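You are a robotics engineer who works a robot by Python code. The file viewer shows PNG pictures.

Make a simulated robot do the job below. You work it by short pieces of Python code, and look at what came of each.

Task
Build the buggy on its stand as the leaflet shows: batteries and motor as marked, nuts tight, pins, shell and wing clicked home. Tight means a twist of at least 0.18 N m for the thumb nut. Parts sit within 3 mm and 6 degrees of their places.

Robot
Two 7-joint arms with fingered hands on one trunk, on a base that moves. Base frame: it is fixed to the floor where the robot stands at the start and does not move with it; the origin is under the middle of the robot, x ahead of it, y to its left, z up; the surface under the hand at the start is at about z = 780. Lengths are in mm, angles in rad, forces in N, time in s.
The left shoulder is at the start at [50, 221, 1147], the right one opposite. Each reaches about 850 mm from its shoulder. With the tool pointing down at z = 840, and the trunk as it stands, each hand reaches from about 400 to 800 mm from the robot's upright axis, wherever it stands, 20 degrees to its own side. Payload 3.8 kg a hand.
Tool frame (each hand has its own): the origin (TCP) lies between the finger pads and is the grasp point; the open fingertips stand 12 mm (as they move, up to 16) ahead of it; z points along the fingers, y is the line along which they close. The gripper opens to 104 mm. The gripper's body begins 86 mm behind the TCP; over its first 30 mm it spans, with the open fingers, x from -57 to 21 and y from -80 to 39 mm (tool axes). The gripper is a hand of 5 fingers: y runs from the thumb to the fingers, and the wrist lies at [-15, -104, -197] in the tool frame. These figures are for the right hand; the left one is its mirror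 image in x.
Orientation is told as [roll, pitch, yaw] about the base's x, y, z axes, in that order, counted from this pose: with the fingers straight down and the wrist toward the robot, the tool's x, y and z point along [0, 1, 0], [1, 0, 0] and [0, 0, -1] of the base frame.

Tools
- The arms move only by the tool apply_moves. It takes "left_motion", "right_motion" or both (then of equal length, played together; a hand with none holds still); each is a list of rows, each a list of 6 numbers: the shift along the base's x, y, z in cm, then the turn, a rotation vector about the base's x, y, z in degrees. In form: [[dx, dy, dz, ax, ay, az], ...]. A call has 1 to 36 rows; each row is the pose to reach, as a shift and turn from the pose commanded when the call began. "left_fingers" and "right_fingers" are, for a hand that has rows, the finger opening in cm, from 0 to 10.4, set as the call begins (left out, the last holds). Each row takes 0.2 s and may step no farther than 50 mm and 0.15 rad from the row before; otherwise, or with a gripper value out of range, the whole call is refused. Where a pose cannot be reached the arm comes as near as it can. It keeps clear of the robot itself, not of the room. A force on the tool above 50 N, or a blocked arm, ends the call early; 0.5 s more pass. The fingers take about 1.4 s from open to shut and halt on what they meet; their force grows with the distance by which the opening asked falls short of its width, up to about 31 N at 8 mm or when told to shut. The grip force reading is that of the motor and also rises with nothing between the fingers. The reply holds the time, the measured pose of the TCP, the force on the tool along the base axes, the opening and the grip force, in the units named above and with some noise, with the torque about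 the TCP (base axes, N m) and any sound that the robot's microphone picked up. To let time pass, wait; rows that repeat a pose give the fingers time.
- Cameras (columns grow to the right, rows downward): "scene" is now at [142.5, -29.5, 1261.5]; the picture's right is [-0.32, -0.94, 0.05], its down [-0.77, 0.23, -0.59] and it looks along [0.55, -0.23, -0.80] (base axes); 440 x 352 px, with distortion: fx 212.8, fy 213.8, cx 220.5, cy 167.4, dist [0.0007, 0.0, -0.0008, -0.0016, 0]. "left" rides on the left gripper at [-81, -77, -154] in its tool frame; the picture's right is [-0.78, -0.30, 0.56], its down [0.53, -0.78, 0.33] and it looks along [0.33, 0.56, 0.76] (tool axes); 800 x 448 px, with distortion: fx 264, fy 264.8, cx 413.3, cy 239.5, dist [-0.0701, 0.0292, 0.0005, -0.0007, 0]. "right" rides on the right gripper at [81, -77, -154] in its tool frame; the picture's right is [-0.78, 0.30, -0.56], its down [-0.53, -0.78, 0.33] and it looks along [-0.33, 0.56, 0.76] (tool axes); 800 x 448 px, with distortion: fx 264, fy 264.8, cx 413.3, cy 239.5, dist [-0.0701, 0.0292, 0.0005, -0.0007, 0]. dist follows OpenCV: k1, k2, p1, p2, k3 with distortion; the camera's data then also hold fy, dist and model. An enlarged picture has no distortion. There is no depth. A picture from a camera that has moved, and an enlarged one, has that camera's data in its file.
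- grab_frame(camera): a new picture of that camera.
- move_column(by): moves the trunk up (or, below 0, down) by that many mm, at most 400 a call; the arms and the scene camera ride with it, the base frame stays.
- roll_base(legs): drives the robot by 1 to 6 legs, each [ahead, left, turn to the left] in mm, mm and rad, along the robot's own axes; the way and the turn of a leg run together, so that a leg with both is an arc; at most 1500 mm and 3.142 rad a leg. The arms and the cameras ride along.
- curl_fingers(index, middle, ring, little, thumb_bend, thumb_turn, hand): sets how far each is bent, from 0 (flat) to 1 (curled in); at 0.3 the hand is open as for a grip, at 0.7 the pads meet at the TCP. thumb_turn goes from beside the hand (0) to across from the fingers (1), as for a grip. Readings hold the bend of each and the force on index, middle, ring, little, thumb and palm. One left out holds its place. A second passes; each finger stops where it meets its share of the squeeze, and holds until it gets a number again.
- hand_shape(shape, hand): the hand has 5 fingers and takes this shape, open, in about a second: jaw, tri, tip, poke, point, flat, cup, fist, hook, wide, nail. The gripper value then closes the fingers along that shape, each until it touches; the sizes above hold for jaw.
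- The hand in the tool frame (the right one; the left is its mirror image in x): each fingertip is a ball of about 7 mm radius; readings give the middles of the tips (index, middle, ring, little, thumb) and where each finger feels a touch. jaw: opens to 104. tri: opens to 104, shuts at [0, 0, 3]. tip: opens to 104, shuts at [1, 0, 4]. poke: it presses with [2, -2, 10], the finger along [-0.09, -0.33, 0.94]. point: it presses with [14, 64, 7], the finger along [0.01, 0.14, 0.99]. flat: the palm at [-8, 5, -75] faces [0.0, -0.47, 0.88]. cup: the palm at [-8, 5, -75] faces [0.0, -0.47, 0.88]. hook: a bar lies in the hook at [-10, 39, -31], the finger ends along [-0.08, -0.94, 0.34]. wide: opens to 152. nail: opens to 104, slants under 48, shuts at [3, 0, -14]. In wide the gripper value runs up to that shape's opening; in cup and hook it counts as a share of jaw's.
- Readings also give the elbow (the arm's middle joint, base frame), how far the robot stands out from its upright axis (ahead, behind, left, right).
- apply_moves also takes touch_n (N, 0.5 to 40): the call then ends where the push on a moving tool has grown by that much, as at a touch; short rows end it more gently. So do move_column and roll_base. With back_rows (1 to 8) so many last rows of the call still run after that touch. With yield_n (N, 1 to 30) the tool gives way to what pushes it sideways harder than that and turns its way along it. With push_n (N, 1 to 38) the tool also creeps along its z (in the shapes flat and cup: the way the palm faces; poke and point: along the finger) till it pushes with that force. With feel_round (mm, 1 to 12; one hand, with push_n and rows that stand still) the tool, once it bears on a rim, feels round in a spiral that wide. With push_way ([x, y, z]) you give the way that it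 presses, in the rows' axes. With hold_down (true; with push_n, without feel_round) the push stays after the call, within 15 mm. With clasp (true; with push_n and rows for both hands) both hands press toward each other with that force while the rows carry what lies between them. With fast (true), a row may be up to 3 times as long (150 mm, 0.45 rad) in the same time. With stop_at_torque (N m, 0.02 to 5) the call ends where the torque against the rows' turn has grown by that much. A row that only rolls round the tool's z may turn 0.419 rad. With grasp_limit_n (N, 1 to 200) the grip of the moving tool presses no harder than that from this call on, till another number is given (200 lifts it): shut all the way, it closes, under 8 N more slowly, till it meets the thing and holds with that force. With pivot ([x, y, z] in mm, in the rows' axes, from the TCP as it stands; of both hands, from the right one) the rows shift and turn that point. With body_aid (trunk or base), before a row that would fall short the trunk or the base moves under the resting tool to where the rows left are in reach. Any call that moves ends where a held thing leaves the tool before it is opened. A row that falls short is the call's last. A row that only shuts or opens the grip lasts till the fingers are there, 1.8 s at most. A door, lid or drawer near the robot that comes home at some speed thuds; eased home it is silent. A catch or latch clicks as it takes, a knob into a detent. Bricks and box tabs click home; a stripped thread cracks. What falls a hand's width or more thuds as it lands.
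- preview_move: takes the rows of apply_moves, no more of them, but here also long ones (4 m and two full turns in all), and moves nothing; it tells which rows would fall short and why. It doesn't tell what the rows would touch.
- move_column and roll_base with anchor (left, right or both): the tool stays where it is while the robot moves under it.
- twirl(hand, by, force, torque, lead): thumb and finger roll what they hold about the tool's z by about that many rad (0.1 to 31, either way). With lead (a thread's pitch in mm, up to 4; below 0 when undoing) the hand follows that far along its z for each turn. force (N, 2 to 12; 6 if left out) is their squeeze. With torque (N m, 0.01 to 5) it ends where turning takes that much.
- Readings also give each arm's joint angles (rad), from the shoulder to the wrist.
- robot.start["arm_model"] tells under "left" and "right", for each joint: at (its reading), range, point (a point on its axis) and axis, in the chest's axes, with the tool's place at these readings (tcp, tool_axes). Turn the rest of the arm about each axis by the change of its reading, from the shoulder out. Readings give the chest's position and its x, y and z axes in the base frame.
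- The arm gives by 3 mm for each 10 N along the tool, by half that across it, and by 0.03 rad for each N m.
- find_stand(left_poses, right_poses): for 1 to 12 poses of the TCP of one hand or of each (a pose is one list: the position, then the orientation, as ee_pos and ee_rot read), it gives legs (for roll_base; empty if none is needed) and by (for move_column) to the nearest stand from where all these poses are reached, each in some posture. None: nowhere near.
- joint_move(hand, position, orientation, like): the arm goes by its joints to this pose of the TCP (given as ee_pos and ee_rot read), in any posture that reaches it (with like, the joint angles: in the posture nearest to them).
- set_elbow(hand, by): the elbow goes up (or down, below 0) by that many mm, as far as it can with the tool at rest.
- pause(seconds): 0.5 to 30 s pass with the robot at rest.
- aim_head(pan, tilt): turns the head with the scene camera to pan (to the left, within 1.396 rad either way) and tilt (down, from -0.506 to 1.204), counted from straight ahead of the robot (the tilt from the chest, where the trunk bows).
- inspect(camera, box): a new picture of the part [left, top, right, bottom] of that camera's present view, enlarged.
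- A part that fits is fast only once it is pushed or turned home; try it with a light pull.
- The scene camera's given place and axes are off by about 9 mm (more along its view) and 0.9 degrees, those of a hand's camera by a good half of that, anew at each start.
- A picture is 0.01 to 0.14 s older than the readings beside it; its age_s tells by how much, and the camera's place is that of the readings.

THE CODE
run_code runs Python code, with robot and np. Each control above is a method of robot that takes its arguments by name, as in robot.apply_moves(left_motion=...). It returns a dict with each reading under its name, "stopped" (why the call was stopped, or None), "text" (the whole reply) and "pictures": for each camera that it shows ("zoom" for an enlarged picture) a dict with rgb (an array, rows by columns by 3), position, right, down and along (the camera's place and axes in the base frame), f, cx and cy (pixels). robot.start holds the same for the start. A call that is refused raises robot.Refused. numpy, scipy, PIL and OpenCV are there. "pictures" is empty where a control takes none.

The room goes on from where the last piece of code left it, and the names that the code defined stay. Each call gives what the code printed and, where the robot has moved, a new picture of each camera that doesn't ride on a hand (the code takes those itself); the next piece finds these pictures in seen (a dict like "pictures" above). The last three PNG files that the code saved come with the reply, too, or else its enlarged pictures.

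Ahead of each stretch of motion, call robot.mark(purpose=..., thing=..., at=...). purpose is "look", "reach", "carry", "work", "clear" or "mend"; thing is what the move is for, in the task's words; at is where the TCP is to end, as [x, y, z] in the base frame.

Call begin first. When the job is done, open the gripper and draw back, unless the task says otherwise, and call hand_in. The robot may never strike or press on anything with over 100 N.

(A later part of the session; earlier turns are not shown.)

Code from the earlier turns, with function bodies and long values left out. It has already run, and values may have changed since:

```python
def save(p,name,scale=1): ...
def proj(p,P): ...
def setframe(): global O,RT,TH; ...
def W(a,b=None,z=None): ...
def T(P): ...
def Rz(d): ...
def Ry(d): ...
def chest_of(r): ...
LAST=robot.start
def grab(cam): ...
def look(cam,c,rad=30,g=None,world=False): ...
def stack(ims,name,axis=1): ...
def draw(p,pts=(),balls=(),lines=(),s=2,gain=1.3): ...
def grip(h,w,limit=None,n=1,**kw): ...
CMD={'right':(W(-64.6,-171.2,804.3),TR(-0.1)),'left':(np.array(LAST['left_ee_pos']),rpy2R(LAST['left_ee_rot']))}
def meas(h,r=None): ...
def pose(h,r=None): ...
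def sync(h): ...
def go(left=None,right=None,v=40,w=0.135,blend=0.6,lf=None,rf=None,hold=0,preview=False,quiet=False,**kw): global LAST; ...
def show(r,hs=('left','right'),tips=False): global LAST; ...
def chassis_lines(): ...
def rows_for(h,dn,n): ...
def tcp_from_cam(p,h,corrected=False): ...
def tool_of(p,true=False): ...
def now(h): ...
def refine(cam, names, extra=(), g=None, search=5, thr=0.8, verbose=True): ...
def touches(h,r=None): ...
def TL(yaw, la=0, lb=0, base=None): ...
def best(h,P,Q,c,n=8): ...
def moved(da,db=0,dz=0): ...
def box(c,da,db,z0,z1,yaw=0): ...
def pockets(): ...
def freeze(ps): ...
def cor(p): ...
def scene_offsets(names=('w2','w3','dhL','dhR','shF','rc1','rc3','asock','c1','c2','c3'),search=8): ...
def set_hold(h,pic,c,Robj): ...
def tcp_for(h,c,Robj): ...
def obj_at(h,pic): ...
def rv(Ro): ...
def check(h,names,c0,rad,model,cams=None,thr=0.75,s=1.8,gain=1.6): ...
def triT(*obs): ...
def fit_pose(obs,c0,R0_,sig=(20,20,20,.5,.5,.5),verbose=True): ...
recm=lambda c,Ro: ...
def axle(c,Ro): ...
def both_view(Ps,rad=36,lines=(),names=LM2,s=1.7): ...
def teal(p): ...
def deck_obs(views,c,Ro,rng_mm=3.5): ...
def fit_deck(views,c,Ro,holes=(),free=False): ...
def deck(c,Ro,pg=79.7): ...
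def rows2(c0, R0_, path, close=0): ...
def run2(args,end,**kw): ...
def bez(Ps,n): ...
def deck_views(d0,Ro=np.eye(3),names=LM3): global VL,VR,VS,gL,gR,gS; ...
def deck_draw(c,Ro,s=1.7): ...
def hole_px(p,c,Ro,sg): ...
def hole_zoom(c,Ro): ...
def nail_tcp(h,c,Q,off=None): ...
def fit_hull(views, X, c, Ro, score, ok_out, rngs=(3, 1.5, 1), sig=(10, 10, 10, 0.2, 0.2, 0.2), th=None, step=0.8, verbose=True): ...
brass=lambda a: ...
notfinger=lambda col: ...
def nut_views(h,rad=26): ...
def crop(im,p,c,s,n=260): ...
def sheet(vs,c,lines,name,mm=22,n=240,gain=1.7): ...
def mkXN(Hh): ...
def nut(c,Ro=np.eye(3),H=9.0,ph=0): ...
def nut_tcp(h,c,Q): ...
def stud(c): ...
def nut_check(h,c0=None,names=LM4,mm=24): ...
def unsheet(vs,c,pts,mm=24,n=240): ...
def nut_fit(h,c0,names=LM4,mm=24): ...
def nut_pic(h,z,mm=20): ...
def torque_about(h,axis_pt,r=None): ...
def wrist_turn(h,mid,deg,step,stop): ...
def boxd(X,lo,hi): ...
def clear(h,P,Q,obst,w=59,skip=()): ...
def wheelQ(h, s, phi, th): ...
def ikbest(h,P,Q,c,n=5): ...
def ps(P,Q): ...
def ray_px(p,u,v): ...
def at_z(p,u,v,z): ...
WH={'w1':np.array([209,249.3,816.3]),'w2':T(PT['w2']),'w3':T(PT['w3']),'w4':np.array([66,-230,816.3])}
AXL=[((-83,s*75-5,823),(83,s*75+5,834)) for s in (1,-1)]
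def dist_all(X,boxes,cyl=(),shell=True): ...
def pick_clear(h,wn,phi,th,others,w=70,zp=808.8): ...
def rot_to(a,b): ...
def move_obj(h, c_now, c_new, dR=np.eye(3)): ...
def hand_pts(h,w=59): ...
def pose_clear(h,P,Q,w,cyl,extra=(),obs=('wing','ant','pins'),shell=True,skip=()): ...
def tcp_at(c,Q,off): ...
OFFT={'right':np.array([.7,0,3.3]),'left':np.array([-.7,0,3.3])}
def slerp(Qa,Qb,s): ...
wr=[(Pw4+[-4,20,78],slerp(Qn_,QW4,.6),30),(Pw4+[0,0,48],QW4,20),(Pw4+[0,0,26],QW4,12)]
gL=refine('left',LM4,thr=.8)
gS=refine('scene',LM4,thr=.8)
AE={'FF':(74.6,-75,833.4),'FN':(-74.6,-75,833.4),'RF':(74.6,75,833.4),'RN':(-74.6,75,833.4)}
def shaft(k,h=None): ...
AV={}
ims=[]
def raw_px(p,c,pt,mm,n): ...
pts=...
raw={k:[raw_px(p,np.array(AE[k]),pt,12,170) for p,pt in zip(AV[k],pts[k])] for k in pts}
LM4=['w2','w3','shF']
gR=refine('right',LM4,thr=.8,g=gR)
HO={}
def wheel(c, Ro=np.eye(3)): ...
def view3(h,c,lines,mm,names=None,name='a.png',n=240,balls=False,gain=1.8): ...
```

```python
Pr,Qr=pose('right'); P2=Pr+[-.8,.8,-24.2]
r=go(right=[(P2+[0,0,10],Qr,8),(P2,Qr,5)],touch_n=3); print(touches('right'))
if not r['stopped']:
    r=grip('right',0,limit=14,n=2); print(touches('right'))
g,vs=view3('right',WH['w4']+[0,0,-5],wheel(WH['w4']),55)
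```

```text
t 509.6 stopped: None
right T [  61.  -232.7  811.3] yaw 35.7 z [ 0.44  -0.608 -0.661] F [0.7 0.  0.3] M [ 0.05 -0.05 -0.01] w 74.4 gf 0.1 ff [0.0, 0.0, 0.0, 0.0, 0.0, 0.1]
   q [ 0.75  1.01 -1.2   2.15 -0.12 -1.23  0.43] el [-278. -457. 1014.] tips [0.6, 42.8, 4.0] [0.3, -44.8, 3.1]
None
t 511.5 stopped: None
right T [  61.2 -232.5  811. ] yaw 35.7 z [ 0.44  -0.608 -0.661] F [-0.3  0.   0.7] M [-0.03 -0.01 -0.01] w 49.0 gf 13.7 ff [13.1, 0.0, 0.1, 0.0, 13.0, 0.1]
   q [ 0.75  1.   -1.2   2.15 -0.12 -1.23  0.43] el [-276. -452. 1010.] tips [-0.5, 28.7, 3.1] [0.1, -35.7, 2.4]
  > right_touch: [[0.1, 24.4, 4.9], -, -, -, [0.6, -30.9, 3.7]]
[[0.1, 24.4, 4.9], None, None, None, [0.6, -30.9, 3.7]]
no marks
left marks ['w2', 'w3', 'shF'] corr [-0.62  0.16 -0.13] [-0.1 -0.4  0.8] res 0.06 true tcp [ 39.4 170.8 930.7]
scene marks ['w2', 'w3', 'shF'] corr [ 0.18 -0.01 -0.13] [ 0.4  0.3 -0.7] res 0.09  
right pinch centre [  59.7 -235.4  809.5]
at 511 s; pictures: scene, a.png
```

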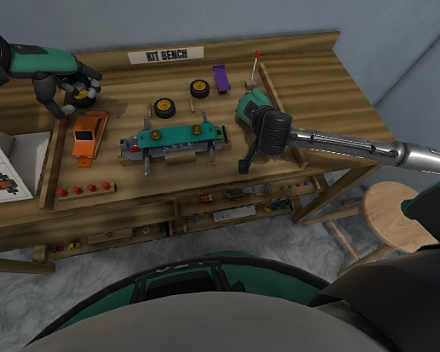

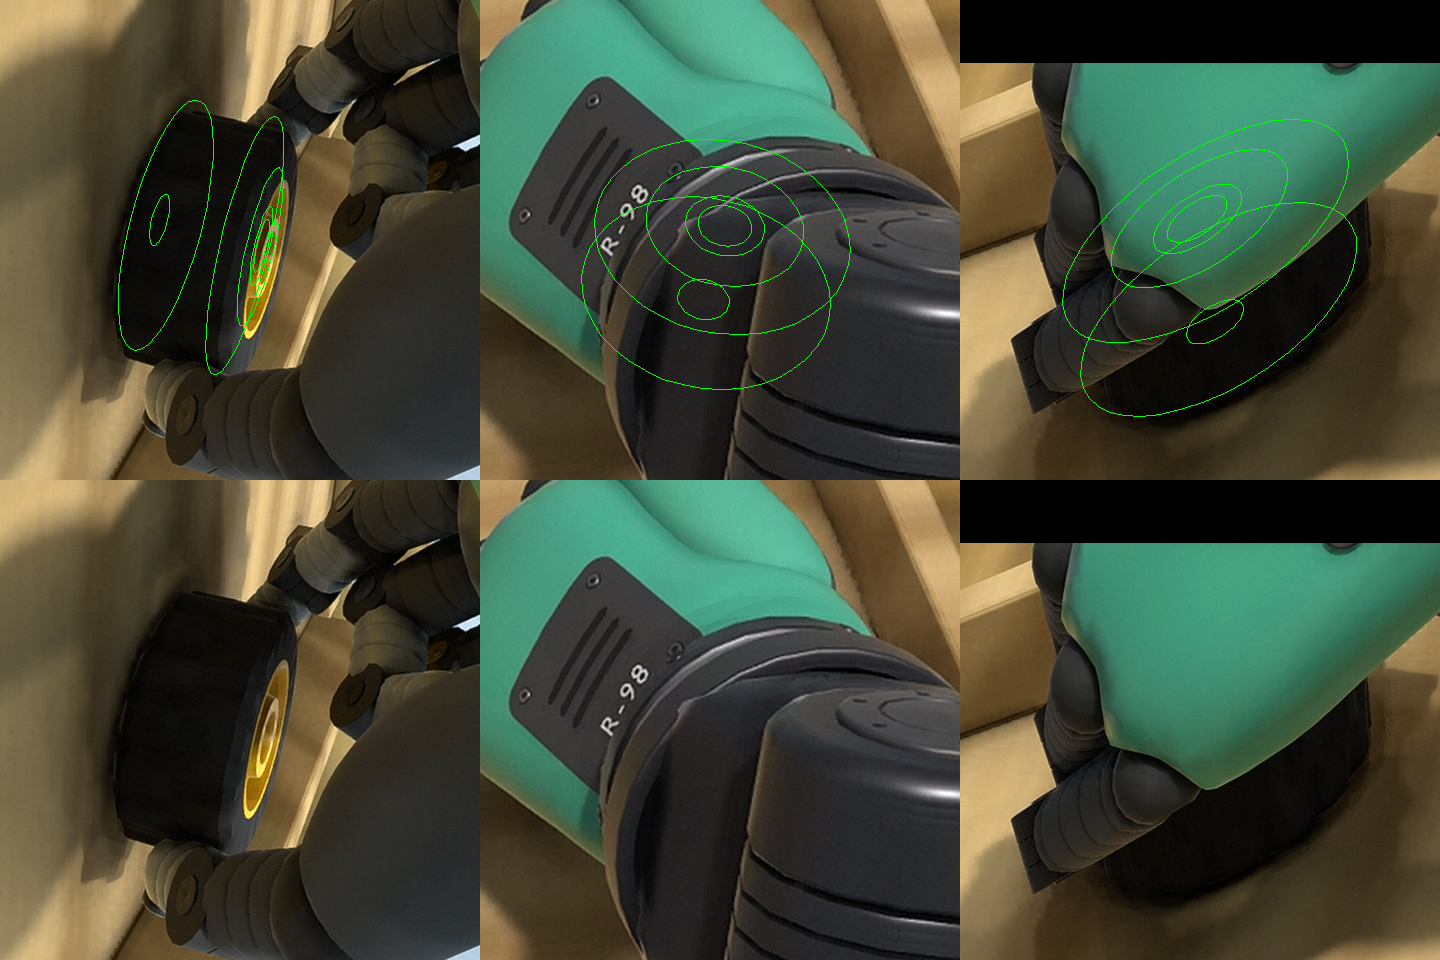

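```python
tch=touches('right'); mid=(np.array(tch[0])+np.array(tch[4]))/2
P,Q=tool_of(g,True); cW=T(P+Q@mid); print(cW); cW[2]=816.3+.6
set_hold('right',g,cW,Rz(36))
robot.mark(purpose='carry',thing='wheel (front, far side)',at=W([55,-76,830]).tolist())
THP=72; RWF=Ry(90)@Rz(THP)
def wpose(h,c,Ro): P,Q=tcp_for(h,c,Ro); return P,Q
Ra=Rz(36); Rb=slerp(Ra,RWF,.35)
w1_=[(*wpose('right',cW+[0,0,12],Ra),8),(*wpose('right',cW+[-4,6,50],slerp(Ra,RWF,.08)),22),(*wpose('right',(38,-195,905),Rb),22)]
r=go(right=w1_,w=.11); print(touches('right'))
def roll(da):
    r=robot.roll_base(legs=[[da,0,0]]); show(r)
    for h in ('left','right'): CMD[h]=(CMD[h][0]+RT@[da,0,0],CMD[h][1])
    print(r['robot x, y, heading'] if 'robot x, y, heading' in r else ''); return r
r=roll(55); print(pose('right')[0],pose('left')[0])
cE=np.array([112.5,-76.1,828.7])
w2_=[(*wpose('right',(108,-130,905),slerp(Ra,RWF,.7)),30),(*wpose('right',(114,-82,875),slerp(Ra,RWF,.98)),22),(*wpose('right',cE+[1,0,20],RWF),14),(*wpose('right',cE,RWF),8)]
for P_,Q_,_ in w2_: print(P_.round(1),pose_clear('right',P_,Q_,55,['w3','w2']))
go(right=w2_+[wpose('right',cE-[47,0,0],RWF)],preview=True)
```

```text
[  60.40090673 -235.90846779  808.06321888]
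in hand [-6.29 -3.19 -1.53]
t 514.0 stopped: None
right T [  36.6 -189.6  899.7] yaw 49.1 z [ 0.108 -0.414 -0.904] F [-1.   0.1  0. ] M [ 0.02 -0.03 -0.03] w 48.9 gf 13.9 ff [13.1, 0.1, 0.0, 0.0, 12.9, 0.1]
   q [ 1.06  0.98 -0.98  2.14  0.93 -1.42 -0.01] el [-233. -454. 1054.] tips [-0.5, 28.7, 3.1] [0.1, -35.7, 2.4]
  > right_touch: [[0.0, 25.0, 3.9], -, -, -, [-0.5, -31.5, 3.3]]
[[0.0, 25.0, 3.9], None, None, None, [-0.5, -31.5, 3.3]]
t 515.5 stopped: None
left T [ 95.7 169.3 929.2] yaw -45.3 z [-0.001  0.002 -1.   ] F [ 0.4 -0.6 -0.5] M [-0.02 -0.01  0.01] w 32.9 gf 0.0 ff [0.0, 0.0, 0.0, 0.0, 0.0, 0.0]
   q [ 0.92  1.12 -0.76  2.09  1.31 -1.15  0.04] el [-207.  470. 1059.] tips [-1.8, 24.7, -13.8] [-1.9, -25.1, -14.9]
right T [  93.3 -191.2  899.3] yaw 49.1 z [ 0.108 -0.414 -0.904] F [ 0.1 -0.2 -0.1] M [0.02 0.04 0.02] w 48.9 gf 14.2 ff [13.1, 0.0, 0.0, 0.0, 13.0, 0.0]
   q [ 1.05  0.98 -0.99  2.14  0.93 -1.41 -0.01] el [-177. -454. 1054.] tips [-0.5, 28.7, 3.1] [0.1, -35.7, 2.4]
  > right_touch: [[0.6, 24.9, 4.7], -, -, -, [0.3, -30.8, 2.7]]
[23.6, -7.6, -0.327]
[  90.28109038 -189.94815508  900.62223826] [ 95. 170. 930.]
[ 102.8 -125.1  903.6] (50.6, 0)
[108.3 -77.9 876.6] (45.8, 5)
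[107.8 -72.1 850.5] (27.0, 14)
[106.8 -72.1 830.5] (8.7, 14)
16 rows; every row is in reach
right fingertips at the last pose, as now bent (base frame): [[425.0, -187.0, 817.0], [464.0, -220.0, 866.0], [480.0, -229.0, 863.0], [490.0, -234.0, 858.0], [405.0, -245.0, 839.0]]
at 516 s; pictures: scene
```

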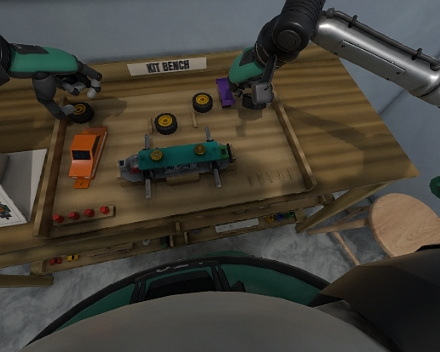

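```python
sync('left'); sync('right'); ch=chest_of(LAST)
r=go(right=w2_,w=.11); print(touches('right'))
def shaft(k):
    c=HO[k]; o=HO[k[0]+('N' if k[1]=='F' else 'F')]; u_=(c-o)/np.linalg.norm(c-o); t2=np.linspace(0,2*np.pi,25); e=np.cross([0,0,1],u_); ax=c-[0,0,4.7]
    return [W(np.c_[c[0]+2.2*np.cos(t2),c[1]+2.2*np.sin(t2),c[2]+0*t2])]+[W(ax+d*u_+r_*(np.cos(t2)[:,None]*e+np.sin(t2)[:,None]*[0,0,1])) for d,r_ in ((7.3,4.9),(8.4,3.8))]
def wheel2(c,Ro):
    f=lambda X:W(np.array(c)+np.array(X,float)@Ro.T); t2=np.linspace(0,2*np.pi,41)
    return [f(np.c_[r_*np.cos(t2),r_*np.sin(t2),z+0*t2]) for z in (0,-25) for r_ in (18,9,6.1)]
g,vs=view3('right',(92,-76,829),lambda g:wheel2(*obj_at('right',g))+shaft('FF'),42,n=240); print(obj_at('right',g)[0],obj_at('right',g)[1][:,2])
```

```text
t 519.3 stopped: None
right T [105.8 -71.2 829.9] yaw 89.6 z [-0.662 -0.231 -0.713] F [-0.4 -0.1 -0.1] M [0.01 0.   0.03] w 48.9 gf 13.7 ff [13.0, 0.0, 0.0, 0.1, 13.0, 0.0]
   q [ 1.29  0.14 -1.1   0.65  1.63 -1.81 -0.74] el [ -57. -245. 1048.] tips [-0.5, 28.7, 3.1] [0.1, -35.7, 2.4]
  > right_touch: [[0.1, 26.1, 4.3], -, -, -, [1.5, -31.5, 2.4]]
[[0.1, 26.1, 4.3], None, None, None, [1.5, -31.5, 2.4]]
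no marks
left marks ['w2', 'shF'] corr [-1.14 -0.2  -0.52] [ 0.4 -0.8  0.3] res 0.05 true tcp [ 95.2 170.5 930.7]
scene marks ['w2', 'shF'] corr [ 0.11 -0.05  0.07] [ 0.4  0.4 -0.6] res 0.02  
right pinch centre [103.4 -74.5 829.8]
[110.75748946 -74.56575738 828.95773204] [ 0.99999244 -0.00192199 -0.00338071]
at 519 s; pictures: scene, a.png
```

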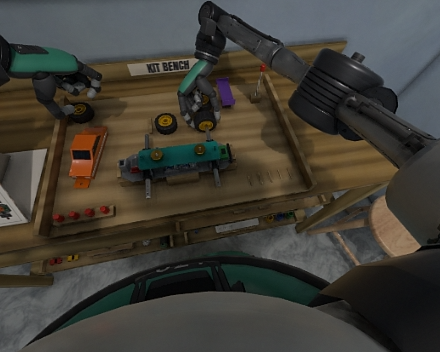

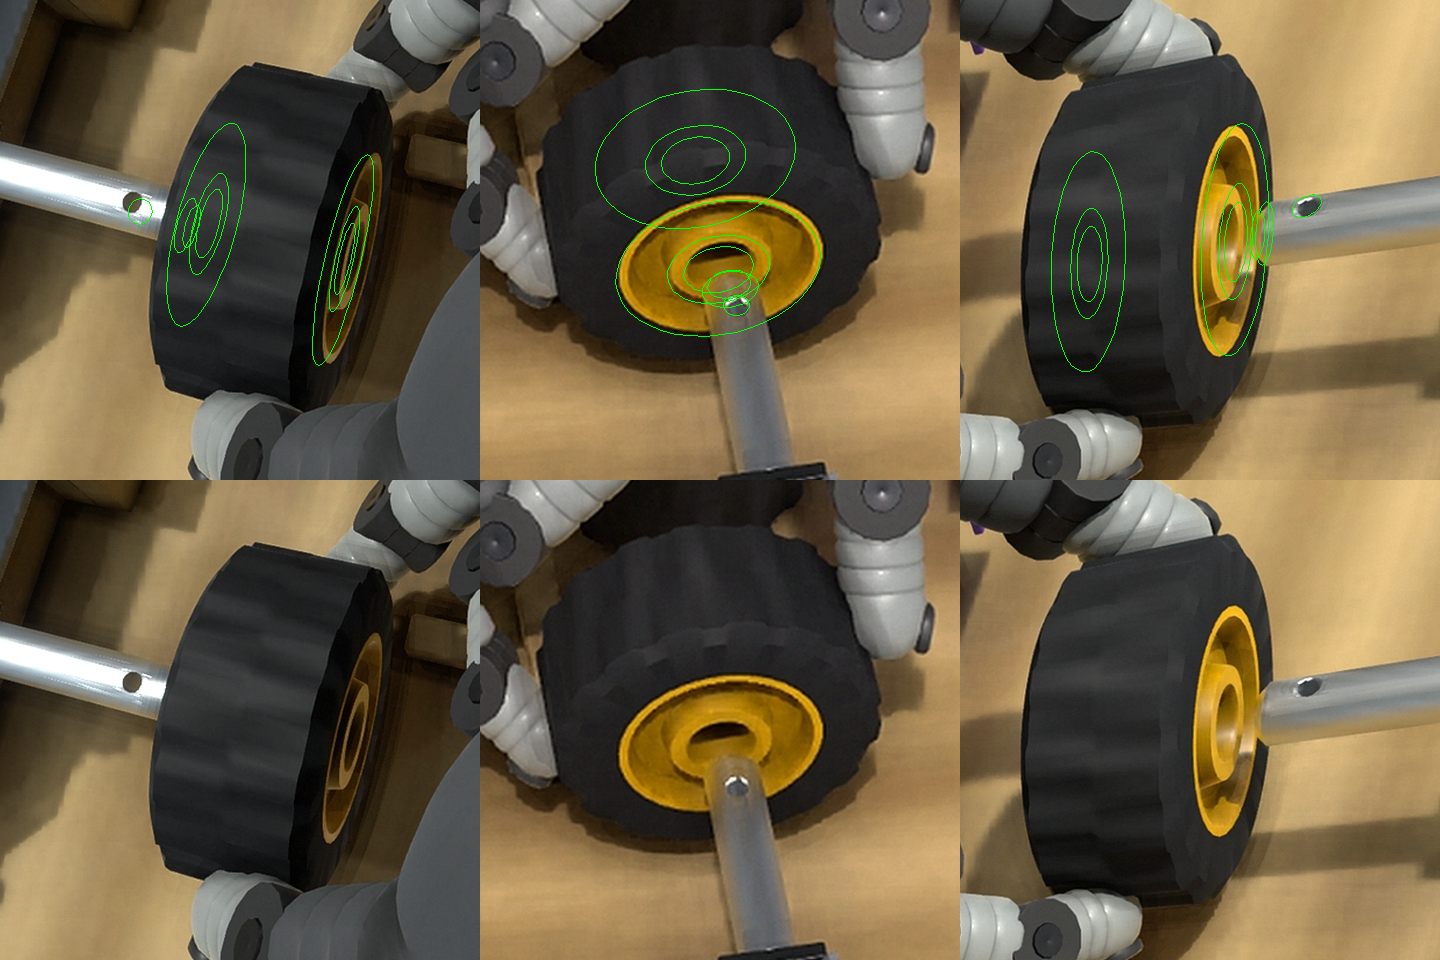

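```python
t48=np.arange(48)*np.pi/24
XR=np.c_[17.9*np.cos(t48),17.9*np.sin(t48),0*t48]
yellow=lambda a:(a[...,0]-a[...,2])/(a[...,0]+a[...,2]+30)
def rim_fit(views,c,Ro): return fit_hull(views,XR,np.array(c,float),Ro,yellow,lambda col:col.max()<90,rngs=(3,1.5,.9),sig=(5,5,5,.1,.1,.1),th=(.4,.2),step=.7)
c,Ro=obj_at('right',g); ci,Ri=rim_fit(vs[1:],c-25*Ro[:,2],Ro)
def axis_err(k,ci):
    c=HO[k]-[0,0,4.7]; o=HO[k[0]+('N' if k[1]=='F' else 'F')]-[0,0,4.7]; u_=(c-o)/np.linalg.norm(c-o); d=ci-c; e=d-(d@u_)*u_
    print('along (from hole)',round(d@u_,2),'off axis',e.round(2),'axis',u_.round(3)); return u_,e
u_,e=axis_err('FF',ci)
stack([sheet(vs,np.array([88,-76,829.]),wheel2(ci+25*Ri[:,2],Ri)+shaft('FF'),None,26,240,1.8)],'a.png',0)
```

```text
fit [ 87.51 -75.24 828.26] axis [ 1.    -0.004 -0.007] rot [65.2 72.1 64.5] n [115, 113] rms 0.11
along (from hole) 13.27 off axis [ 0.    0.63 -0.38] axis [ 1.    -0.008 -0.002]
at 519 s; pictures: a.png
```

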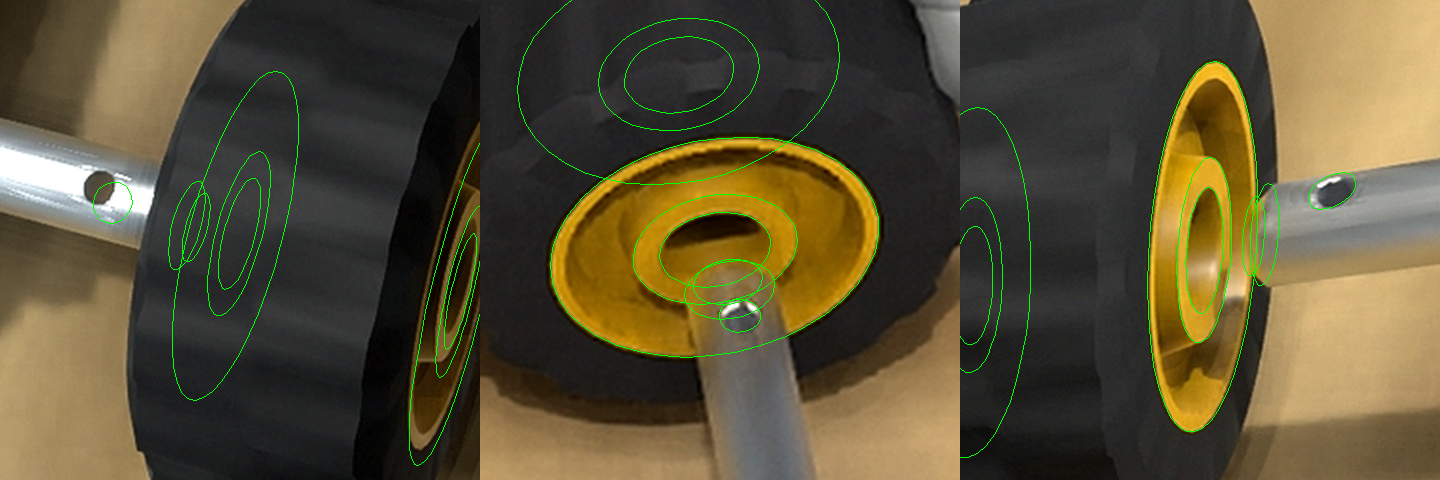

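```python
def slide_on(h,k,ci,dist=None,tn=5):
    u_,e=axis_err(k,ci); P,Q=pose(h); along=(ci-HO[k])@u_; d=along+35.8 if dist is None else dist
    r=go(**{h:[(P-e-u_*1.5,Q,1.5),(P-e-u_*10,Q,3),(P-e-u_*(d-6),Q,5),(P-e-u_*d,Q,2.5)]},touch_n=tn,blend=.3); print(touches(h)); return r
r=slide_on('right','FF',ci)
g,vs=view3('right',(55,-76,829),lambda g:wheel2(*obj_at('right',g))+shaft('FF'),45,n=240); print(obj_at('right',g)[0],obj_at('right',g)[1][:,2])
```

```text
along (from hole) 13.27 off axis [ 0.    0.63 -0.38] axis [ 1.    -0.008 -0.002]
t 522.7 stopped: None
right T [ 55.8 -73.  831.3] yaw 89.5 z [-0.661 -0.231 -0.715] F [ 0.6 -0.5 -1.9] M [0.01 0.   0.02] w 48.4 gf 14.2 ff [13.1, 0.0, 0.0, 0.0, 12.9, 0.0]
   q [ 1.14  0.34 -1.06  1.11  1.66 -1.78 -0.52] el [ -86. -299. 1010.] tips [-0.5, 28.7, 3.1] [-1.0, -36.1, 3.1]
  > right_touch: [[0.1, 25.1, 3.7], -, -, -, [-0.9, -30.7, 3.2]]
[[0.1, 25.1, 3.7], None, None, None, [-0.9, -30.7, 3.2]]
no marks
left marks ['w2', 'shF'] corr [-1.17 -0.1  -0.49] [ 0.3 -0.8  0.3] res 0.04 true tcp [ 95.2 170.5 930.7]
scene marks ['w2', 'shF'] corr [ 0.13 -0.01  0.01] [ 0.3  0.4 -0.6] res 0.02  
right pinch centre [ 55.8 -77.1 830. ]
[ 63.02383269 -76.73842288 829.7012719 ] [ 0.99999138 -0.00284378 -0.00302455]
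at 523 s; pictures: scene, a.png
```

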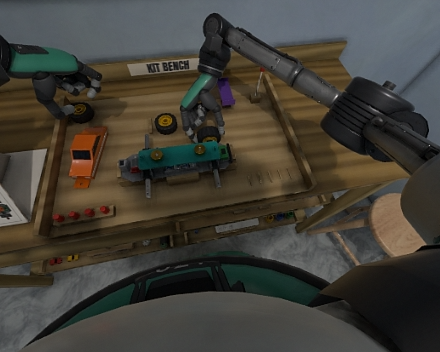

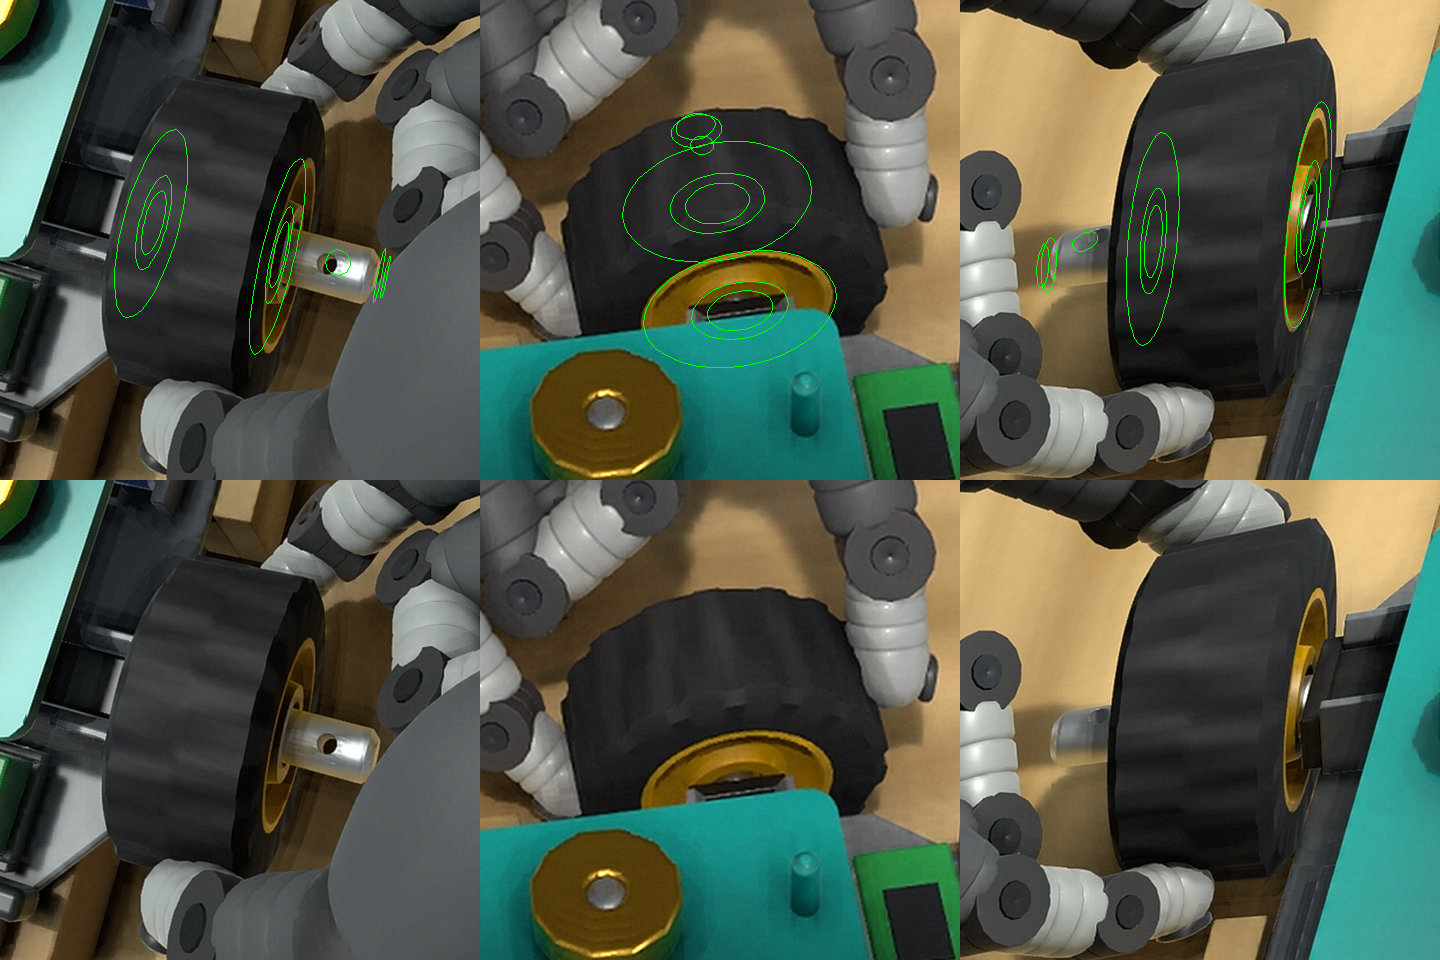

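```python
robot.mark(purpose='clear',thing='wheel (front, far side)',at=W([95,-235,940]).tolist())
sync('right'); Pr,Qr=pose('right'); Qo=TL(50)
r=go(right=[(Pr+[.6,0,0],Qr,.6),(Pr+[12,0,2],Qr,9),(Pr+[28,-4,22],Qr,20),((92,-130,905),slerp(Qr,Qo,.45),35),((95,-235,940),Qo,35)],rf=68)
MW={'FF':[((37,-105,799),(64,-46,859))]}
def path_clear(h,wps,w,cyl,n=12,**kw):
    P0,Q0=pose(h); out=[]
    for wp in wps:
        P1,Q1=np.array(wp[0],float),wp[1]
        out.append(min(pose_clear(h,P0+(P1-P0)*s,slerp(Q0,Q1,s),w,cyl,sum(MW.values(),[])+AXL,**kw) for s in np.linspace(0,1,n))); P0,Q0=P1,Q1
    return out
QW2=wheelQ('left',0,49,6); Pw2=tcp_at([*WH['w2'][:2],807.3],QW2,OFFT['left']); Qn_=pose('left')[1]
wl=[((125,70,905),slerp(Qn_,QW2,.55),35),(Pw2+[0,0,52],QW2,22),(Pw2+[0,0,26],QW2,12)]
print(path_clear('left',wl+[(Pw2,QW2)],73,['w3','w1']))
go(left=wl+[(Pw2,QW2)],preview=True)
p=look('scene',(40,0,830),130); draw(p,s=2.4,gain=1.6).save('b.png')
```

```text
t 526.6 stopped: None
right T [  95.4 -234.2  940.2] yaw 49.9 z [ 0.002 -0.002 -1.   ] F [ 0.4 -0.3  0.1] M [ 0.01 -0.01  0.02] w 68.5 gf 0.0 ff [0.0, 0.0, 0.0, 0.0, 0.1, 0.0]
   q [ 0.93  1.24 -0.74  2.01  1.55 -1.11 -0.25] el [-239. -494. 1088.] tips [-0.1, 40.7, 3.5] [-0.6, -42.6, 3.3]
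[(62.3, 23), (36.2, 8), (18.6, 8), (8.2, 0)]
15 rows; every row is in reach
left fingertips at the last pose, as now bent (base frame): [[538.0, -159.0, 818.0], [507.0, -172.0, 849.0], [504.0, -166.0, 867.0], [504.0, -163.0, 879.0], [489.0, -149.0, 820.0]]
at 527 s; pictures: scene, b.png
```

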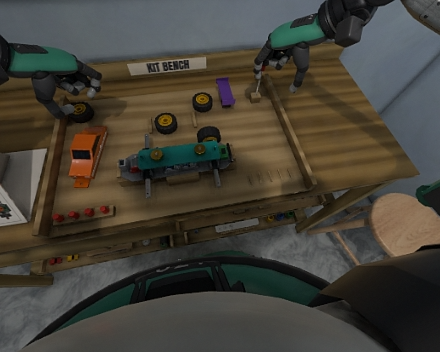

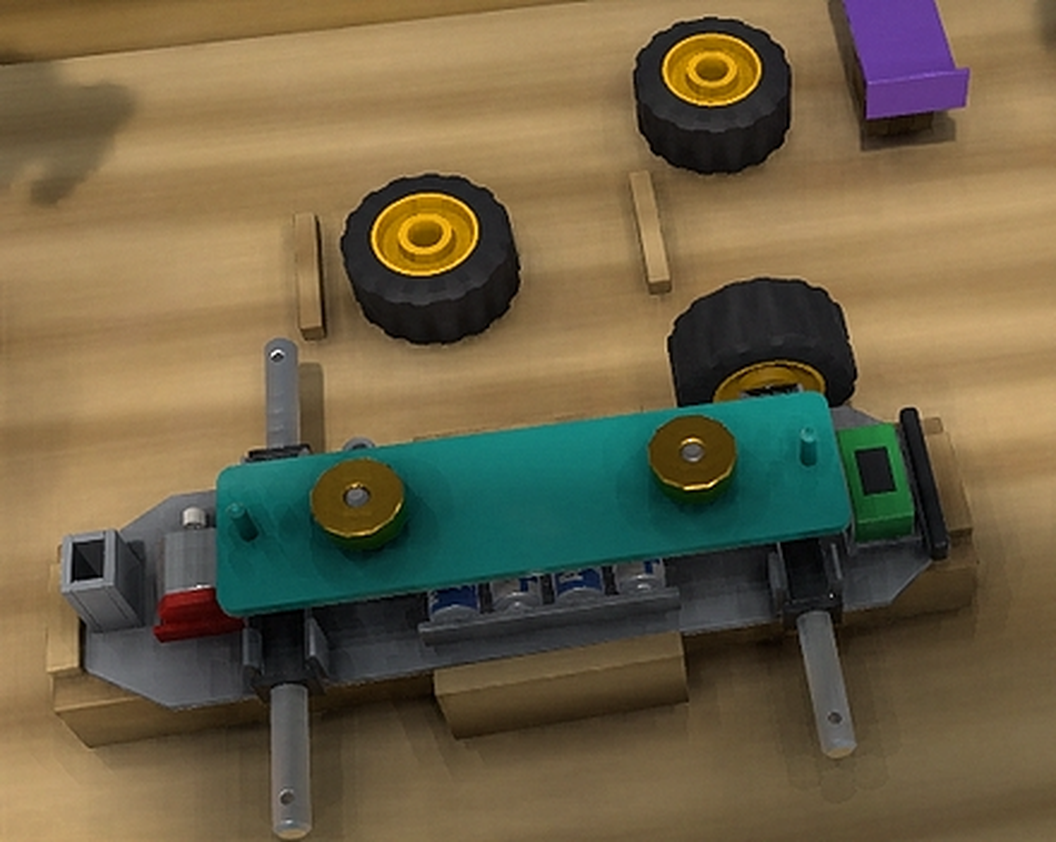

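```python
robot.mark(purpose='reach',thing='wheel (rear, far side)',at=W(Pw2).tolist())
r=robot.hand_shape(shape='tip',hand='left')
r=go(left=wl,lf=73)
g,vs=view3('left',WH['w2']+[0,0,5],wheel(WH['w2']),60)
save(grab('scene'),'b.png',2.2)
```

```text
t 530.6 stopped: None
left T [131.2  25.1 837.2] yaw 6.2 z [-0.081  0.75  -0.656] F [-0.3 -0.1  0.3] M [-0.05 -0.02 -0.01] w 72.5 gf 0.0 ff [0.0, 0.1, 0.0, 0.0, 0.1, 0.1]
   q [ 1.41 -0.02 -1.75  1.28  0.53 -1.98  1.1 ] el [ -51.  178. 1063.] tips [-0.8, 42.6, 4.4] [-1.2, -44.7, 2.9]
no marks
no marks
scene marks ['shF'] corr [0.12 0.03 0.07] [-0.1  0.3 -0.1] res 0.0  
left pinch centre [129.9  27.4 833.1]
at 531 s; pictures: scene, a.png, b.png
```

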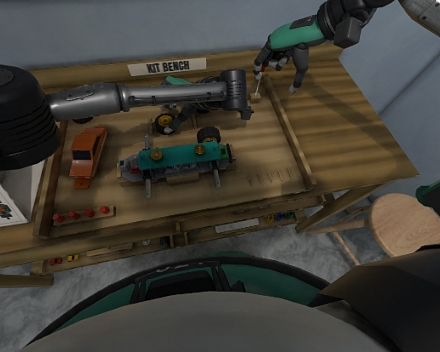

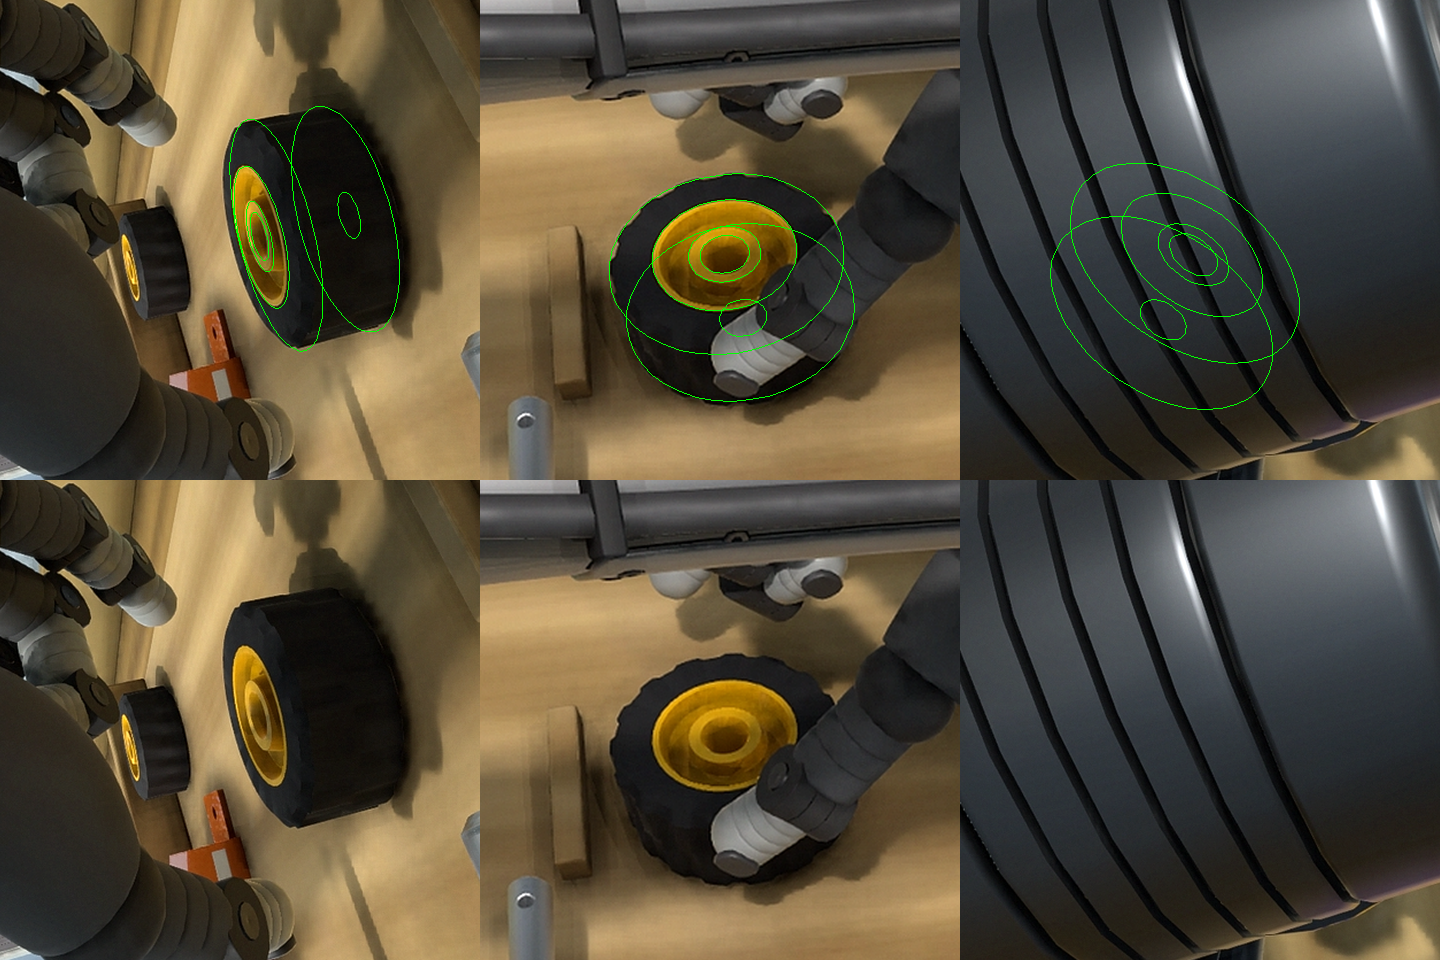

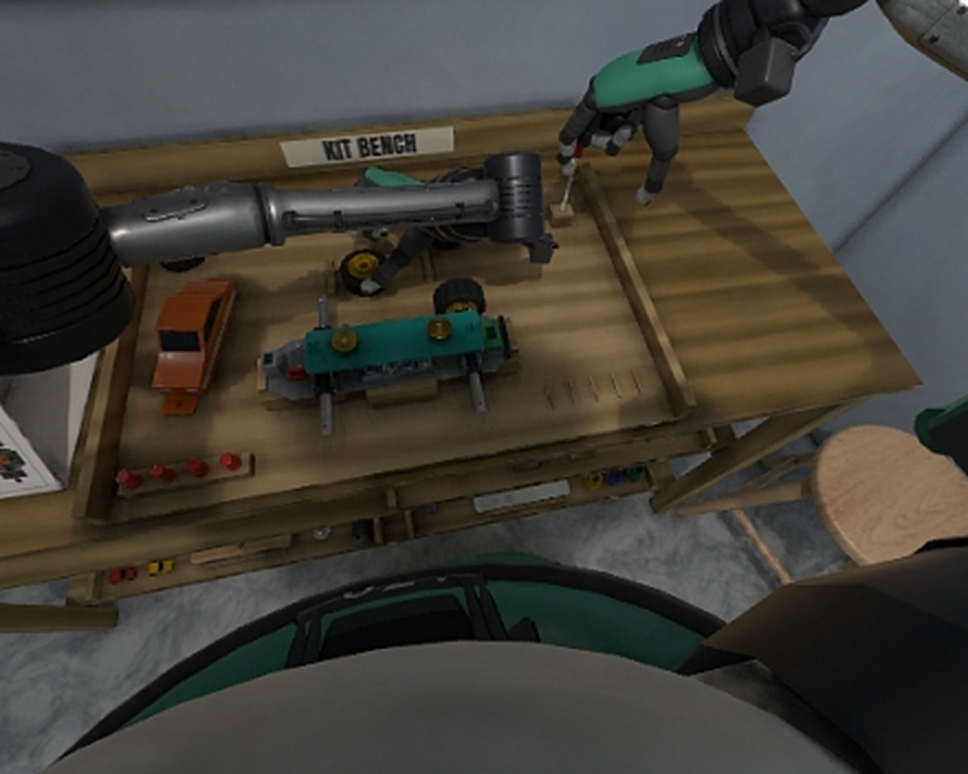

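```python
Pl,Ql=pose('left'); P2=Pl+[2.3,-.8,-25.3]
r=go(left=[(P2+[0,0,11],Ql,8),(P2,Ql,5)],touch_n=3); print(touches('left'))
if not r['stopped']:
    r=grip('left',0,limit=14,n=2); print(touches('left'))
g,vs=view3('left',WH['w2']+[0,0,-5],wheel(WH['w2']),55)
tch=touches('left'); mid=(np.array(tch[0])+np.array(tch[4]))/2; P,Q=tool_of(g,True); cW=T(P+Q@mid); print(cW)
ci,Ri=rim_fit(vs[:2],WH['w2'],np.eye(3))
```

```text
t 532.4 stopped: None
left T [132.4  23.8 811.6] yaw 6.1 z [-0.078  0.748 -0.659] F [-0.4 -0.  -0.2] M [-0.03  0.05  0.03] w 72.5 gf 0.0 ff [0.0, 0.0, 0.0, 0.0, 0.0, 0.1]
   q [ 1.3  -0.04 -1.68  1.21  0.39 -1.96  1.04] el [ -61.  178. 1033.] tips [-0.8, 42.6, 4.4] [-1.2, -44.7, 2.9]
None
t 534.1 stopped: None
left T [132.3  23.8 811.5] yaw 6.1 z [-0.078  0.748 -0.659] F [0.1 0.3 0.3] M [-0.03 -0.03 -0.01] w 50.1 gf 13.7 ff [12.6, 0.1, 0.0, 0.0, 12.6, 0.0]
   q [ 1.3  -0.04 -1.68  1.21  0.39 -1.96  1.04] el [ -61.  178. 1033.] tips [1.4, 32.2, 4.0] [-0.3, -33.9, 2.7]
  > left_touch: [[-0.3, 28.9, 3.2], -, -, -, [0.4, -29.2, 4.2]]
[[-0.3, 28.9, 3.2], None, None, None, [0.4, -29.2, 4.2]]
no marks
right marks ['w3'] corr [-0.32  0.07 -0.02] [-0.1 -0.5 -0.1] res 0.01 true tcp [  96.4 -233.8  939.1]
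scene marks ['shF'] corr [0.14 0.02 0.09] [-0.   0.4 -0. ] res 0.01  
left pinch centre [131.8  28.  809.4]
[132.49225028  27.96396592 808.81817414]
fit [131.72  26.19 817.68] axis [-0.014 -0.014  1.   ] rot [ 0.7 -0.8  9.3] n [112, 90] rms 0.11
at 534 s; pictures: scene, a.png
```

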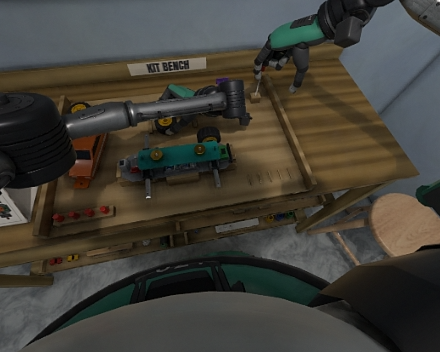

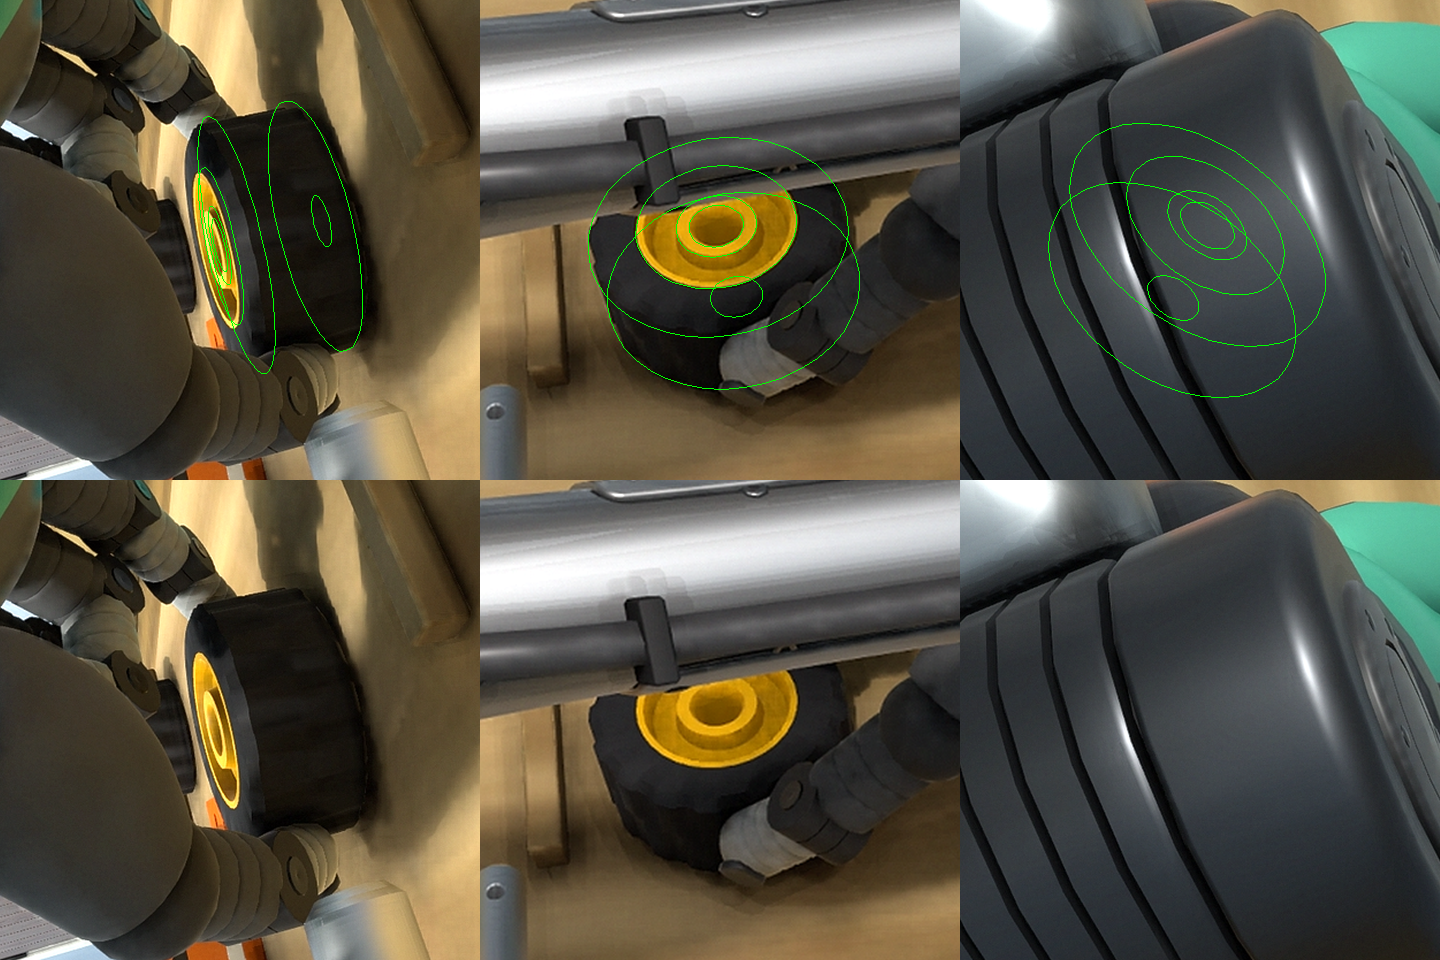

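```python
cW=np.array([132.1,26.8,817.7]); Ra=Rz(6); set_hold('left',g,cW,Ra)
RWL=Rz(-1.1)@Ry(90)@Rz(-72); cE=np.array([113.2,72.5,828.7])
robot.mark(purpose='carry',thing='wheel (rear, far side)',at=W([57,70,830]).tolist())
w2_=[(*wpose('left',cW+[0,0,12],Ra),8),(*wpose('left',cW+[0,4,48],slerp(Ra,RWL,.1)),22),(*wpose('left',(126,52,893),slerp(Ra,RWL,.55)),25),(*wpose('left',(115,70,876),slerp(Ra,RWL,.97)),22),(*wpose('left',cE+[1,0,20],RWL),14),(*wpose('left',cE,RWL),8)]
print(path_clear('left',w2_,55,['w3','w1']))
go(left=w2_+[wpose('left',cE-[47,0,0],RWL)],preview=True,w=.125)
```

```text
in hand [ 5.99 -0.67 -2.99]
[(8.9, 0), (15.8, 8), (40.9, 6), (42.4, 1), (30.0, 0), (17.9, 1)]
25 rows; every row is in reach
left fingertips at the last pose, as now bent (base frame): [[450.0, -102.0, 818.0], [499.0, -96.0, 865.0], [517.0, -97.0, 861.0], [529.0, -100.0, 859.0], [471.0, -43.0, 840.0]]
at 534 s; pictures: scene
```

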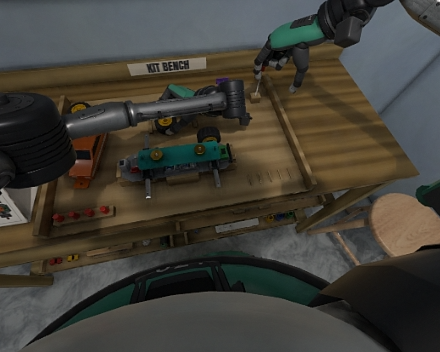

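```python
r=go(left=w2_,w=.125); print(touches('left'))
LM4=['w3','shF']
g,vs=view3('left',(92,73,829),lambda g:wheel2(*obj_at('left',g))+shaft('RF'),42,n=240)
c,Ro=obj_at('left',g); print(c,Ro[:,2]); ci,Ri=rim_fit(vs[1:],c-25*Ro[:,2],Ro); u_,e=axis_err('RF',ci)
stack([sheet(vs,np.array([86,73,829.]),wheel2(ci+25*Ri[:,2],Ri)+shaft('RF'),None,26,240,1.8)],'b.png',0)
```

```text
t 539.4 stopped: None
left T [104.9  71.8 830.4] yaw -91.2 z [-0.654  0.248 -0.715] F [-0.8  0.6 -0.3] M [-0.04  0.02 -0.05] w 49.0 gf 14.2 ff [13.3, 0.0, 0.0, 0.0, 13.3, 0.1]
   q [ 1.29  0.18 -1.13  0.68  1.66 -1.81 -0.76] el [ -55.  240. 1046.] tips [-0.1, 32.6, 3.8] [-0.3, -33.9, 2.7]
  > left_touch: [[-1.6, 28.3, 3.9], -, -, -, [1.0, -29.5, 3.7]]
[[-1.6, 28.3, 3.9], None, None, None, [1.0, -29.5, 3.7]]
left marks ['w3'] corr [-1.48 -0.45 -0.86] [ 0.7 -1.5 -0.1] res 0.04 true tcp [108.9  72.4 831.2]
right marks ['w3'] corr [-0.41  0.07 -0.02] [-0.1 -0.6 -0.1] res 0.02 true tcp [  96.7 -233.8  939.2]
scene marks ['w3', 'shF'] corr [ 0.1  -0.03  0.08] [ 0.3  0.3 -0.5] res 0.01  
left pinch centre [106.7  73.8 829.2]
[115.45164019  73.45078453 829.75909247] [ 0.99975348 -0.02210921  0.00204145]
fit [ 88.51  73.09 826.48] axis [ 0.999 -0.035  0.   ] rot [-57.8  76.6 -60.4] n [119, 98] rms 0.12
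along (from hole) 12.62 off axis [-0.    0.17 -1.97] axis [ 1.    -0.02  -0.004]
at 539 s; pictures: scene, a.png, b.png
```

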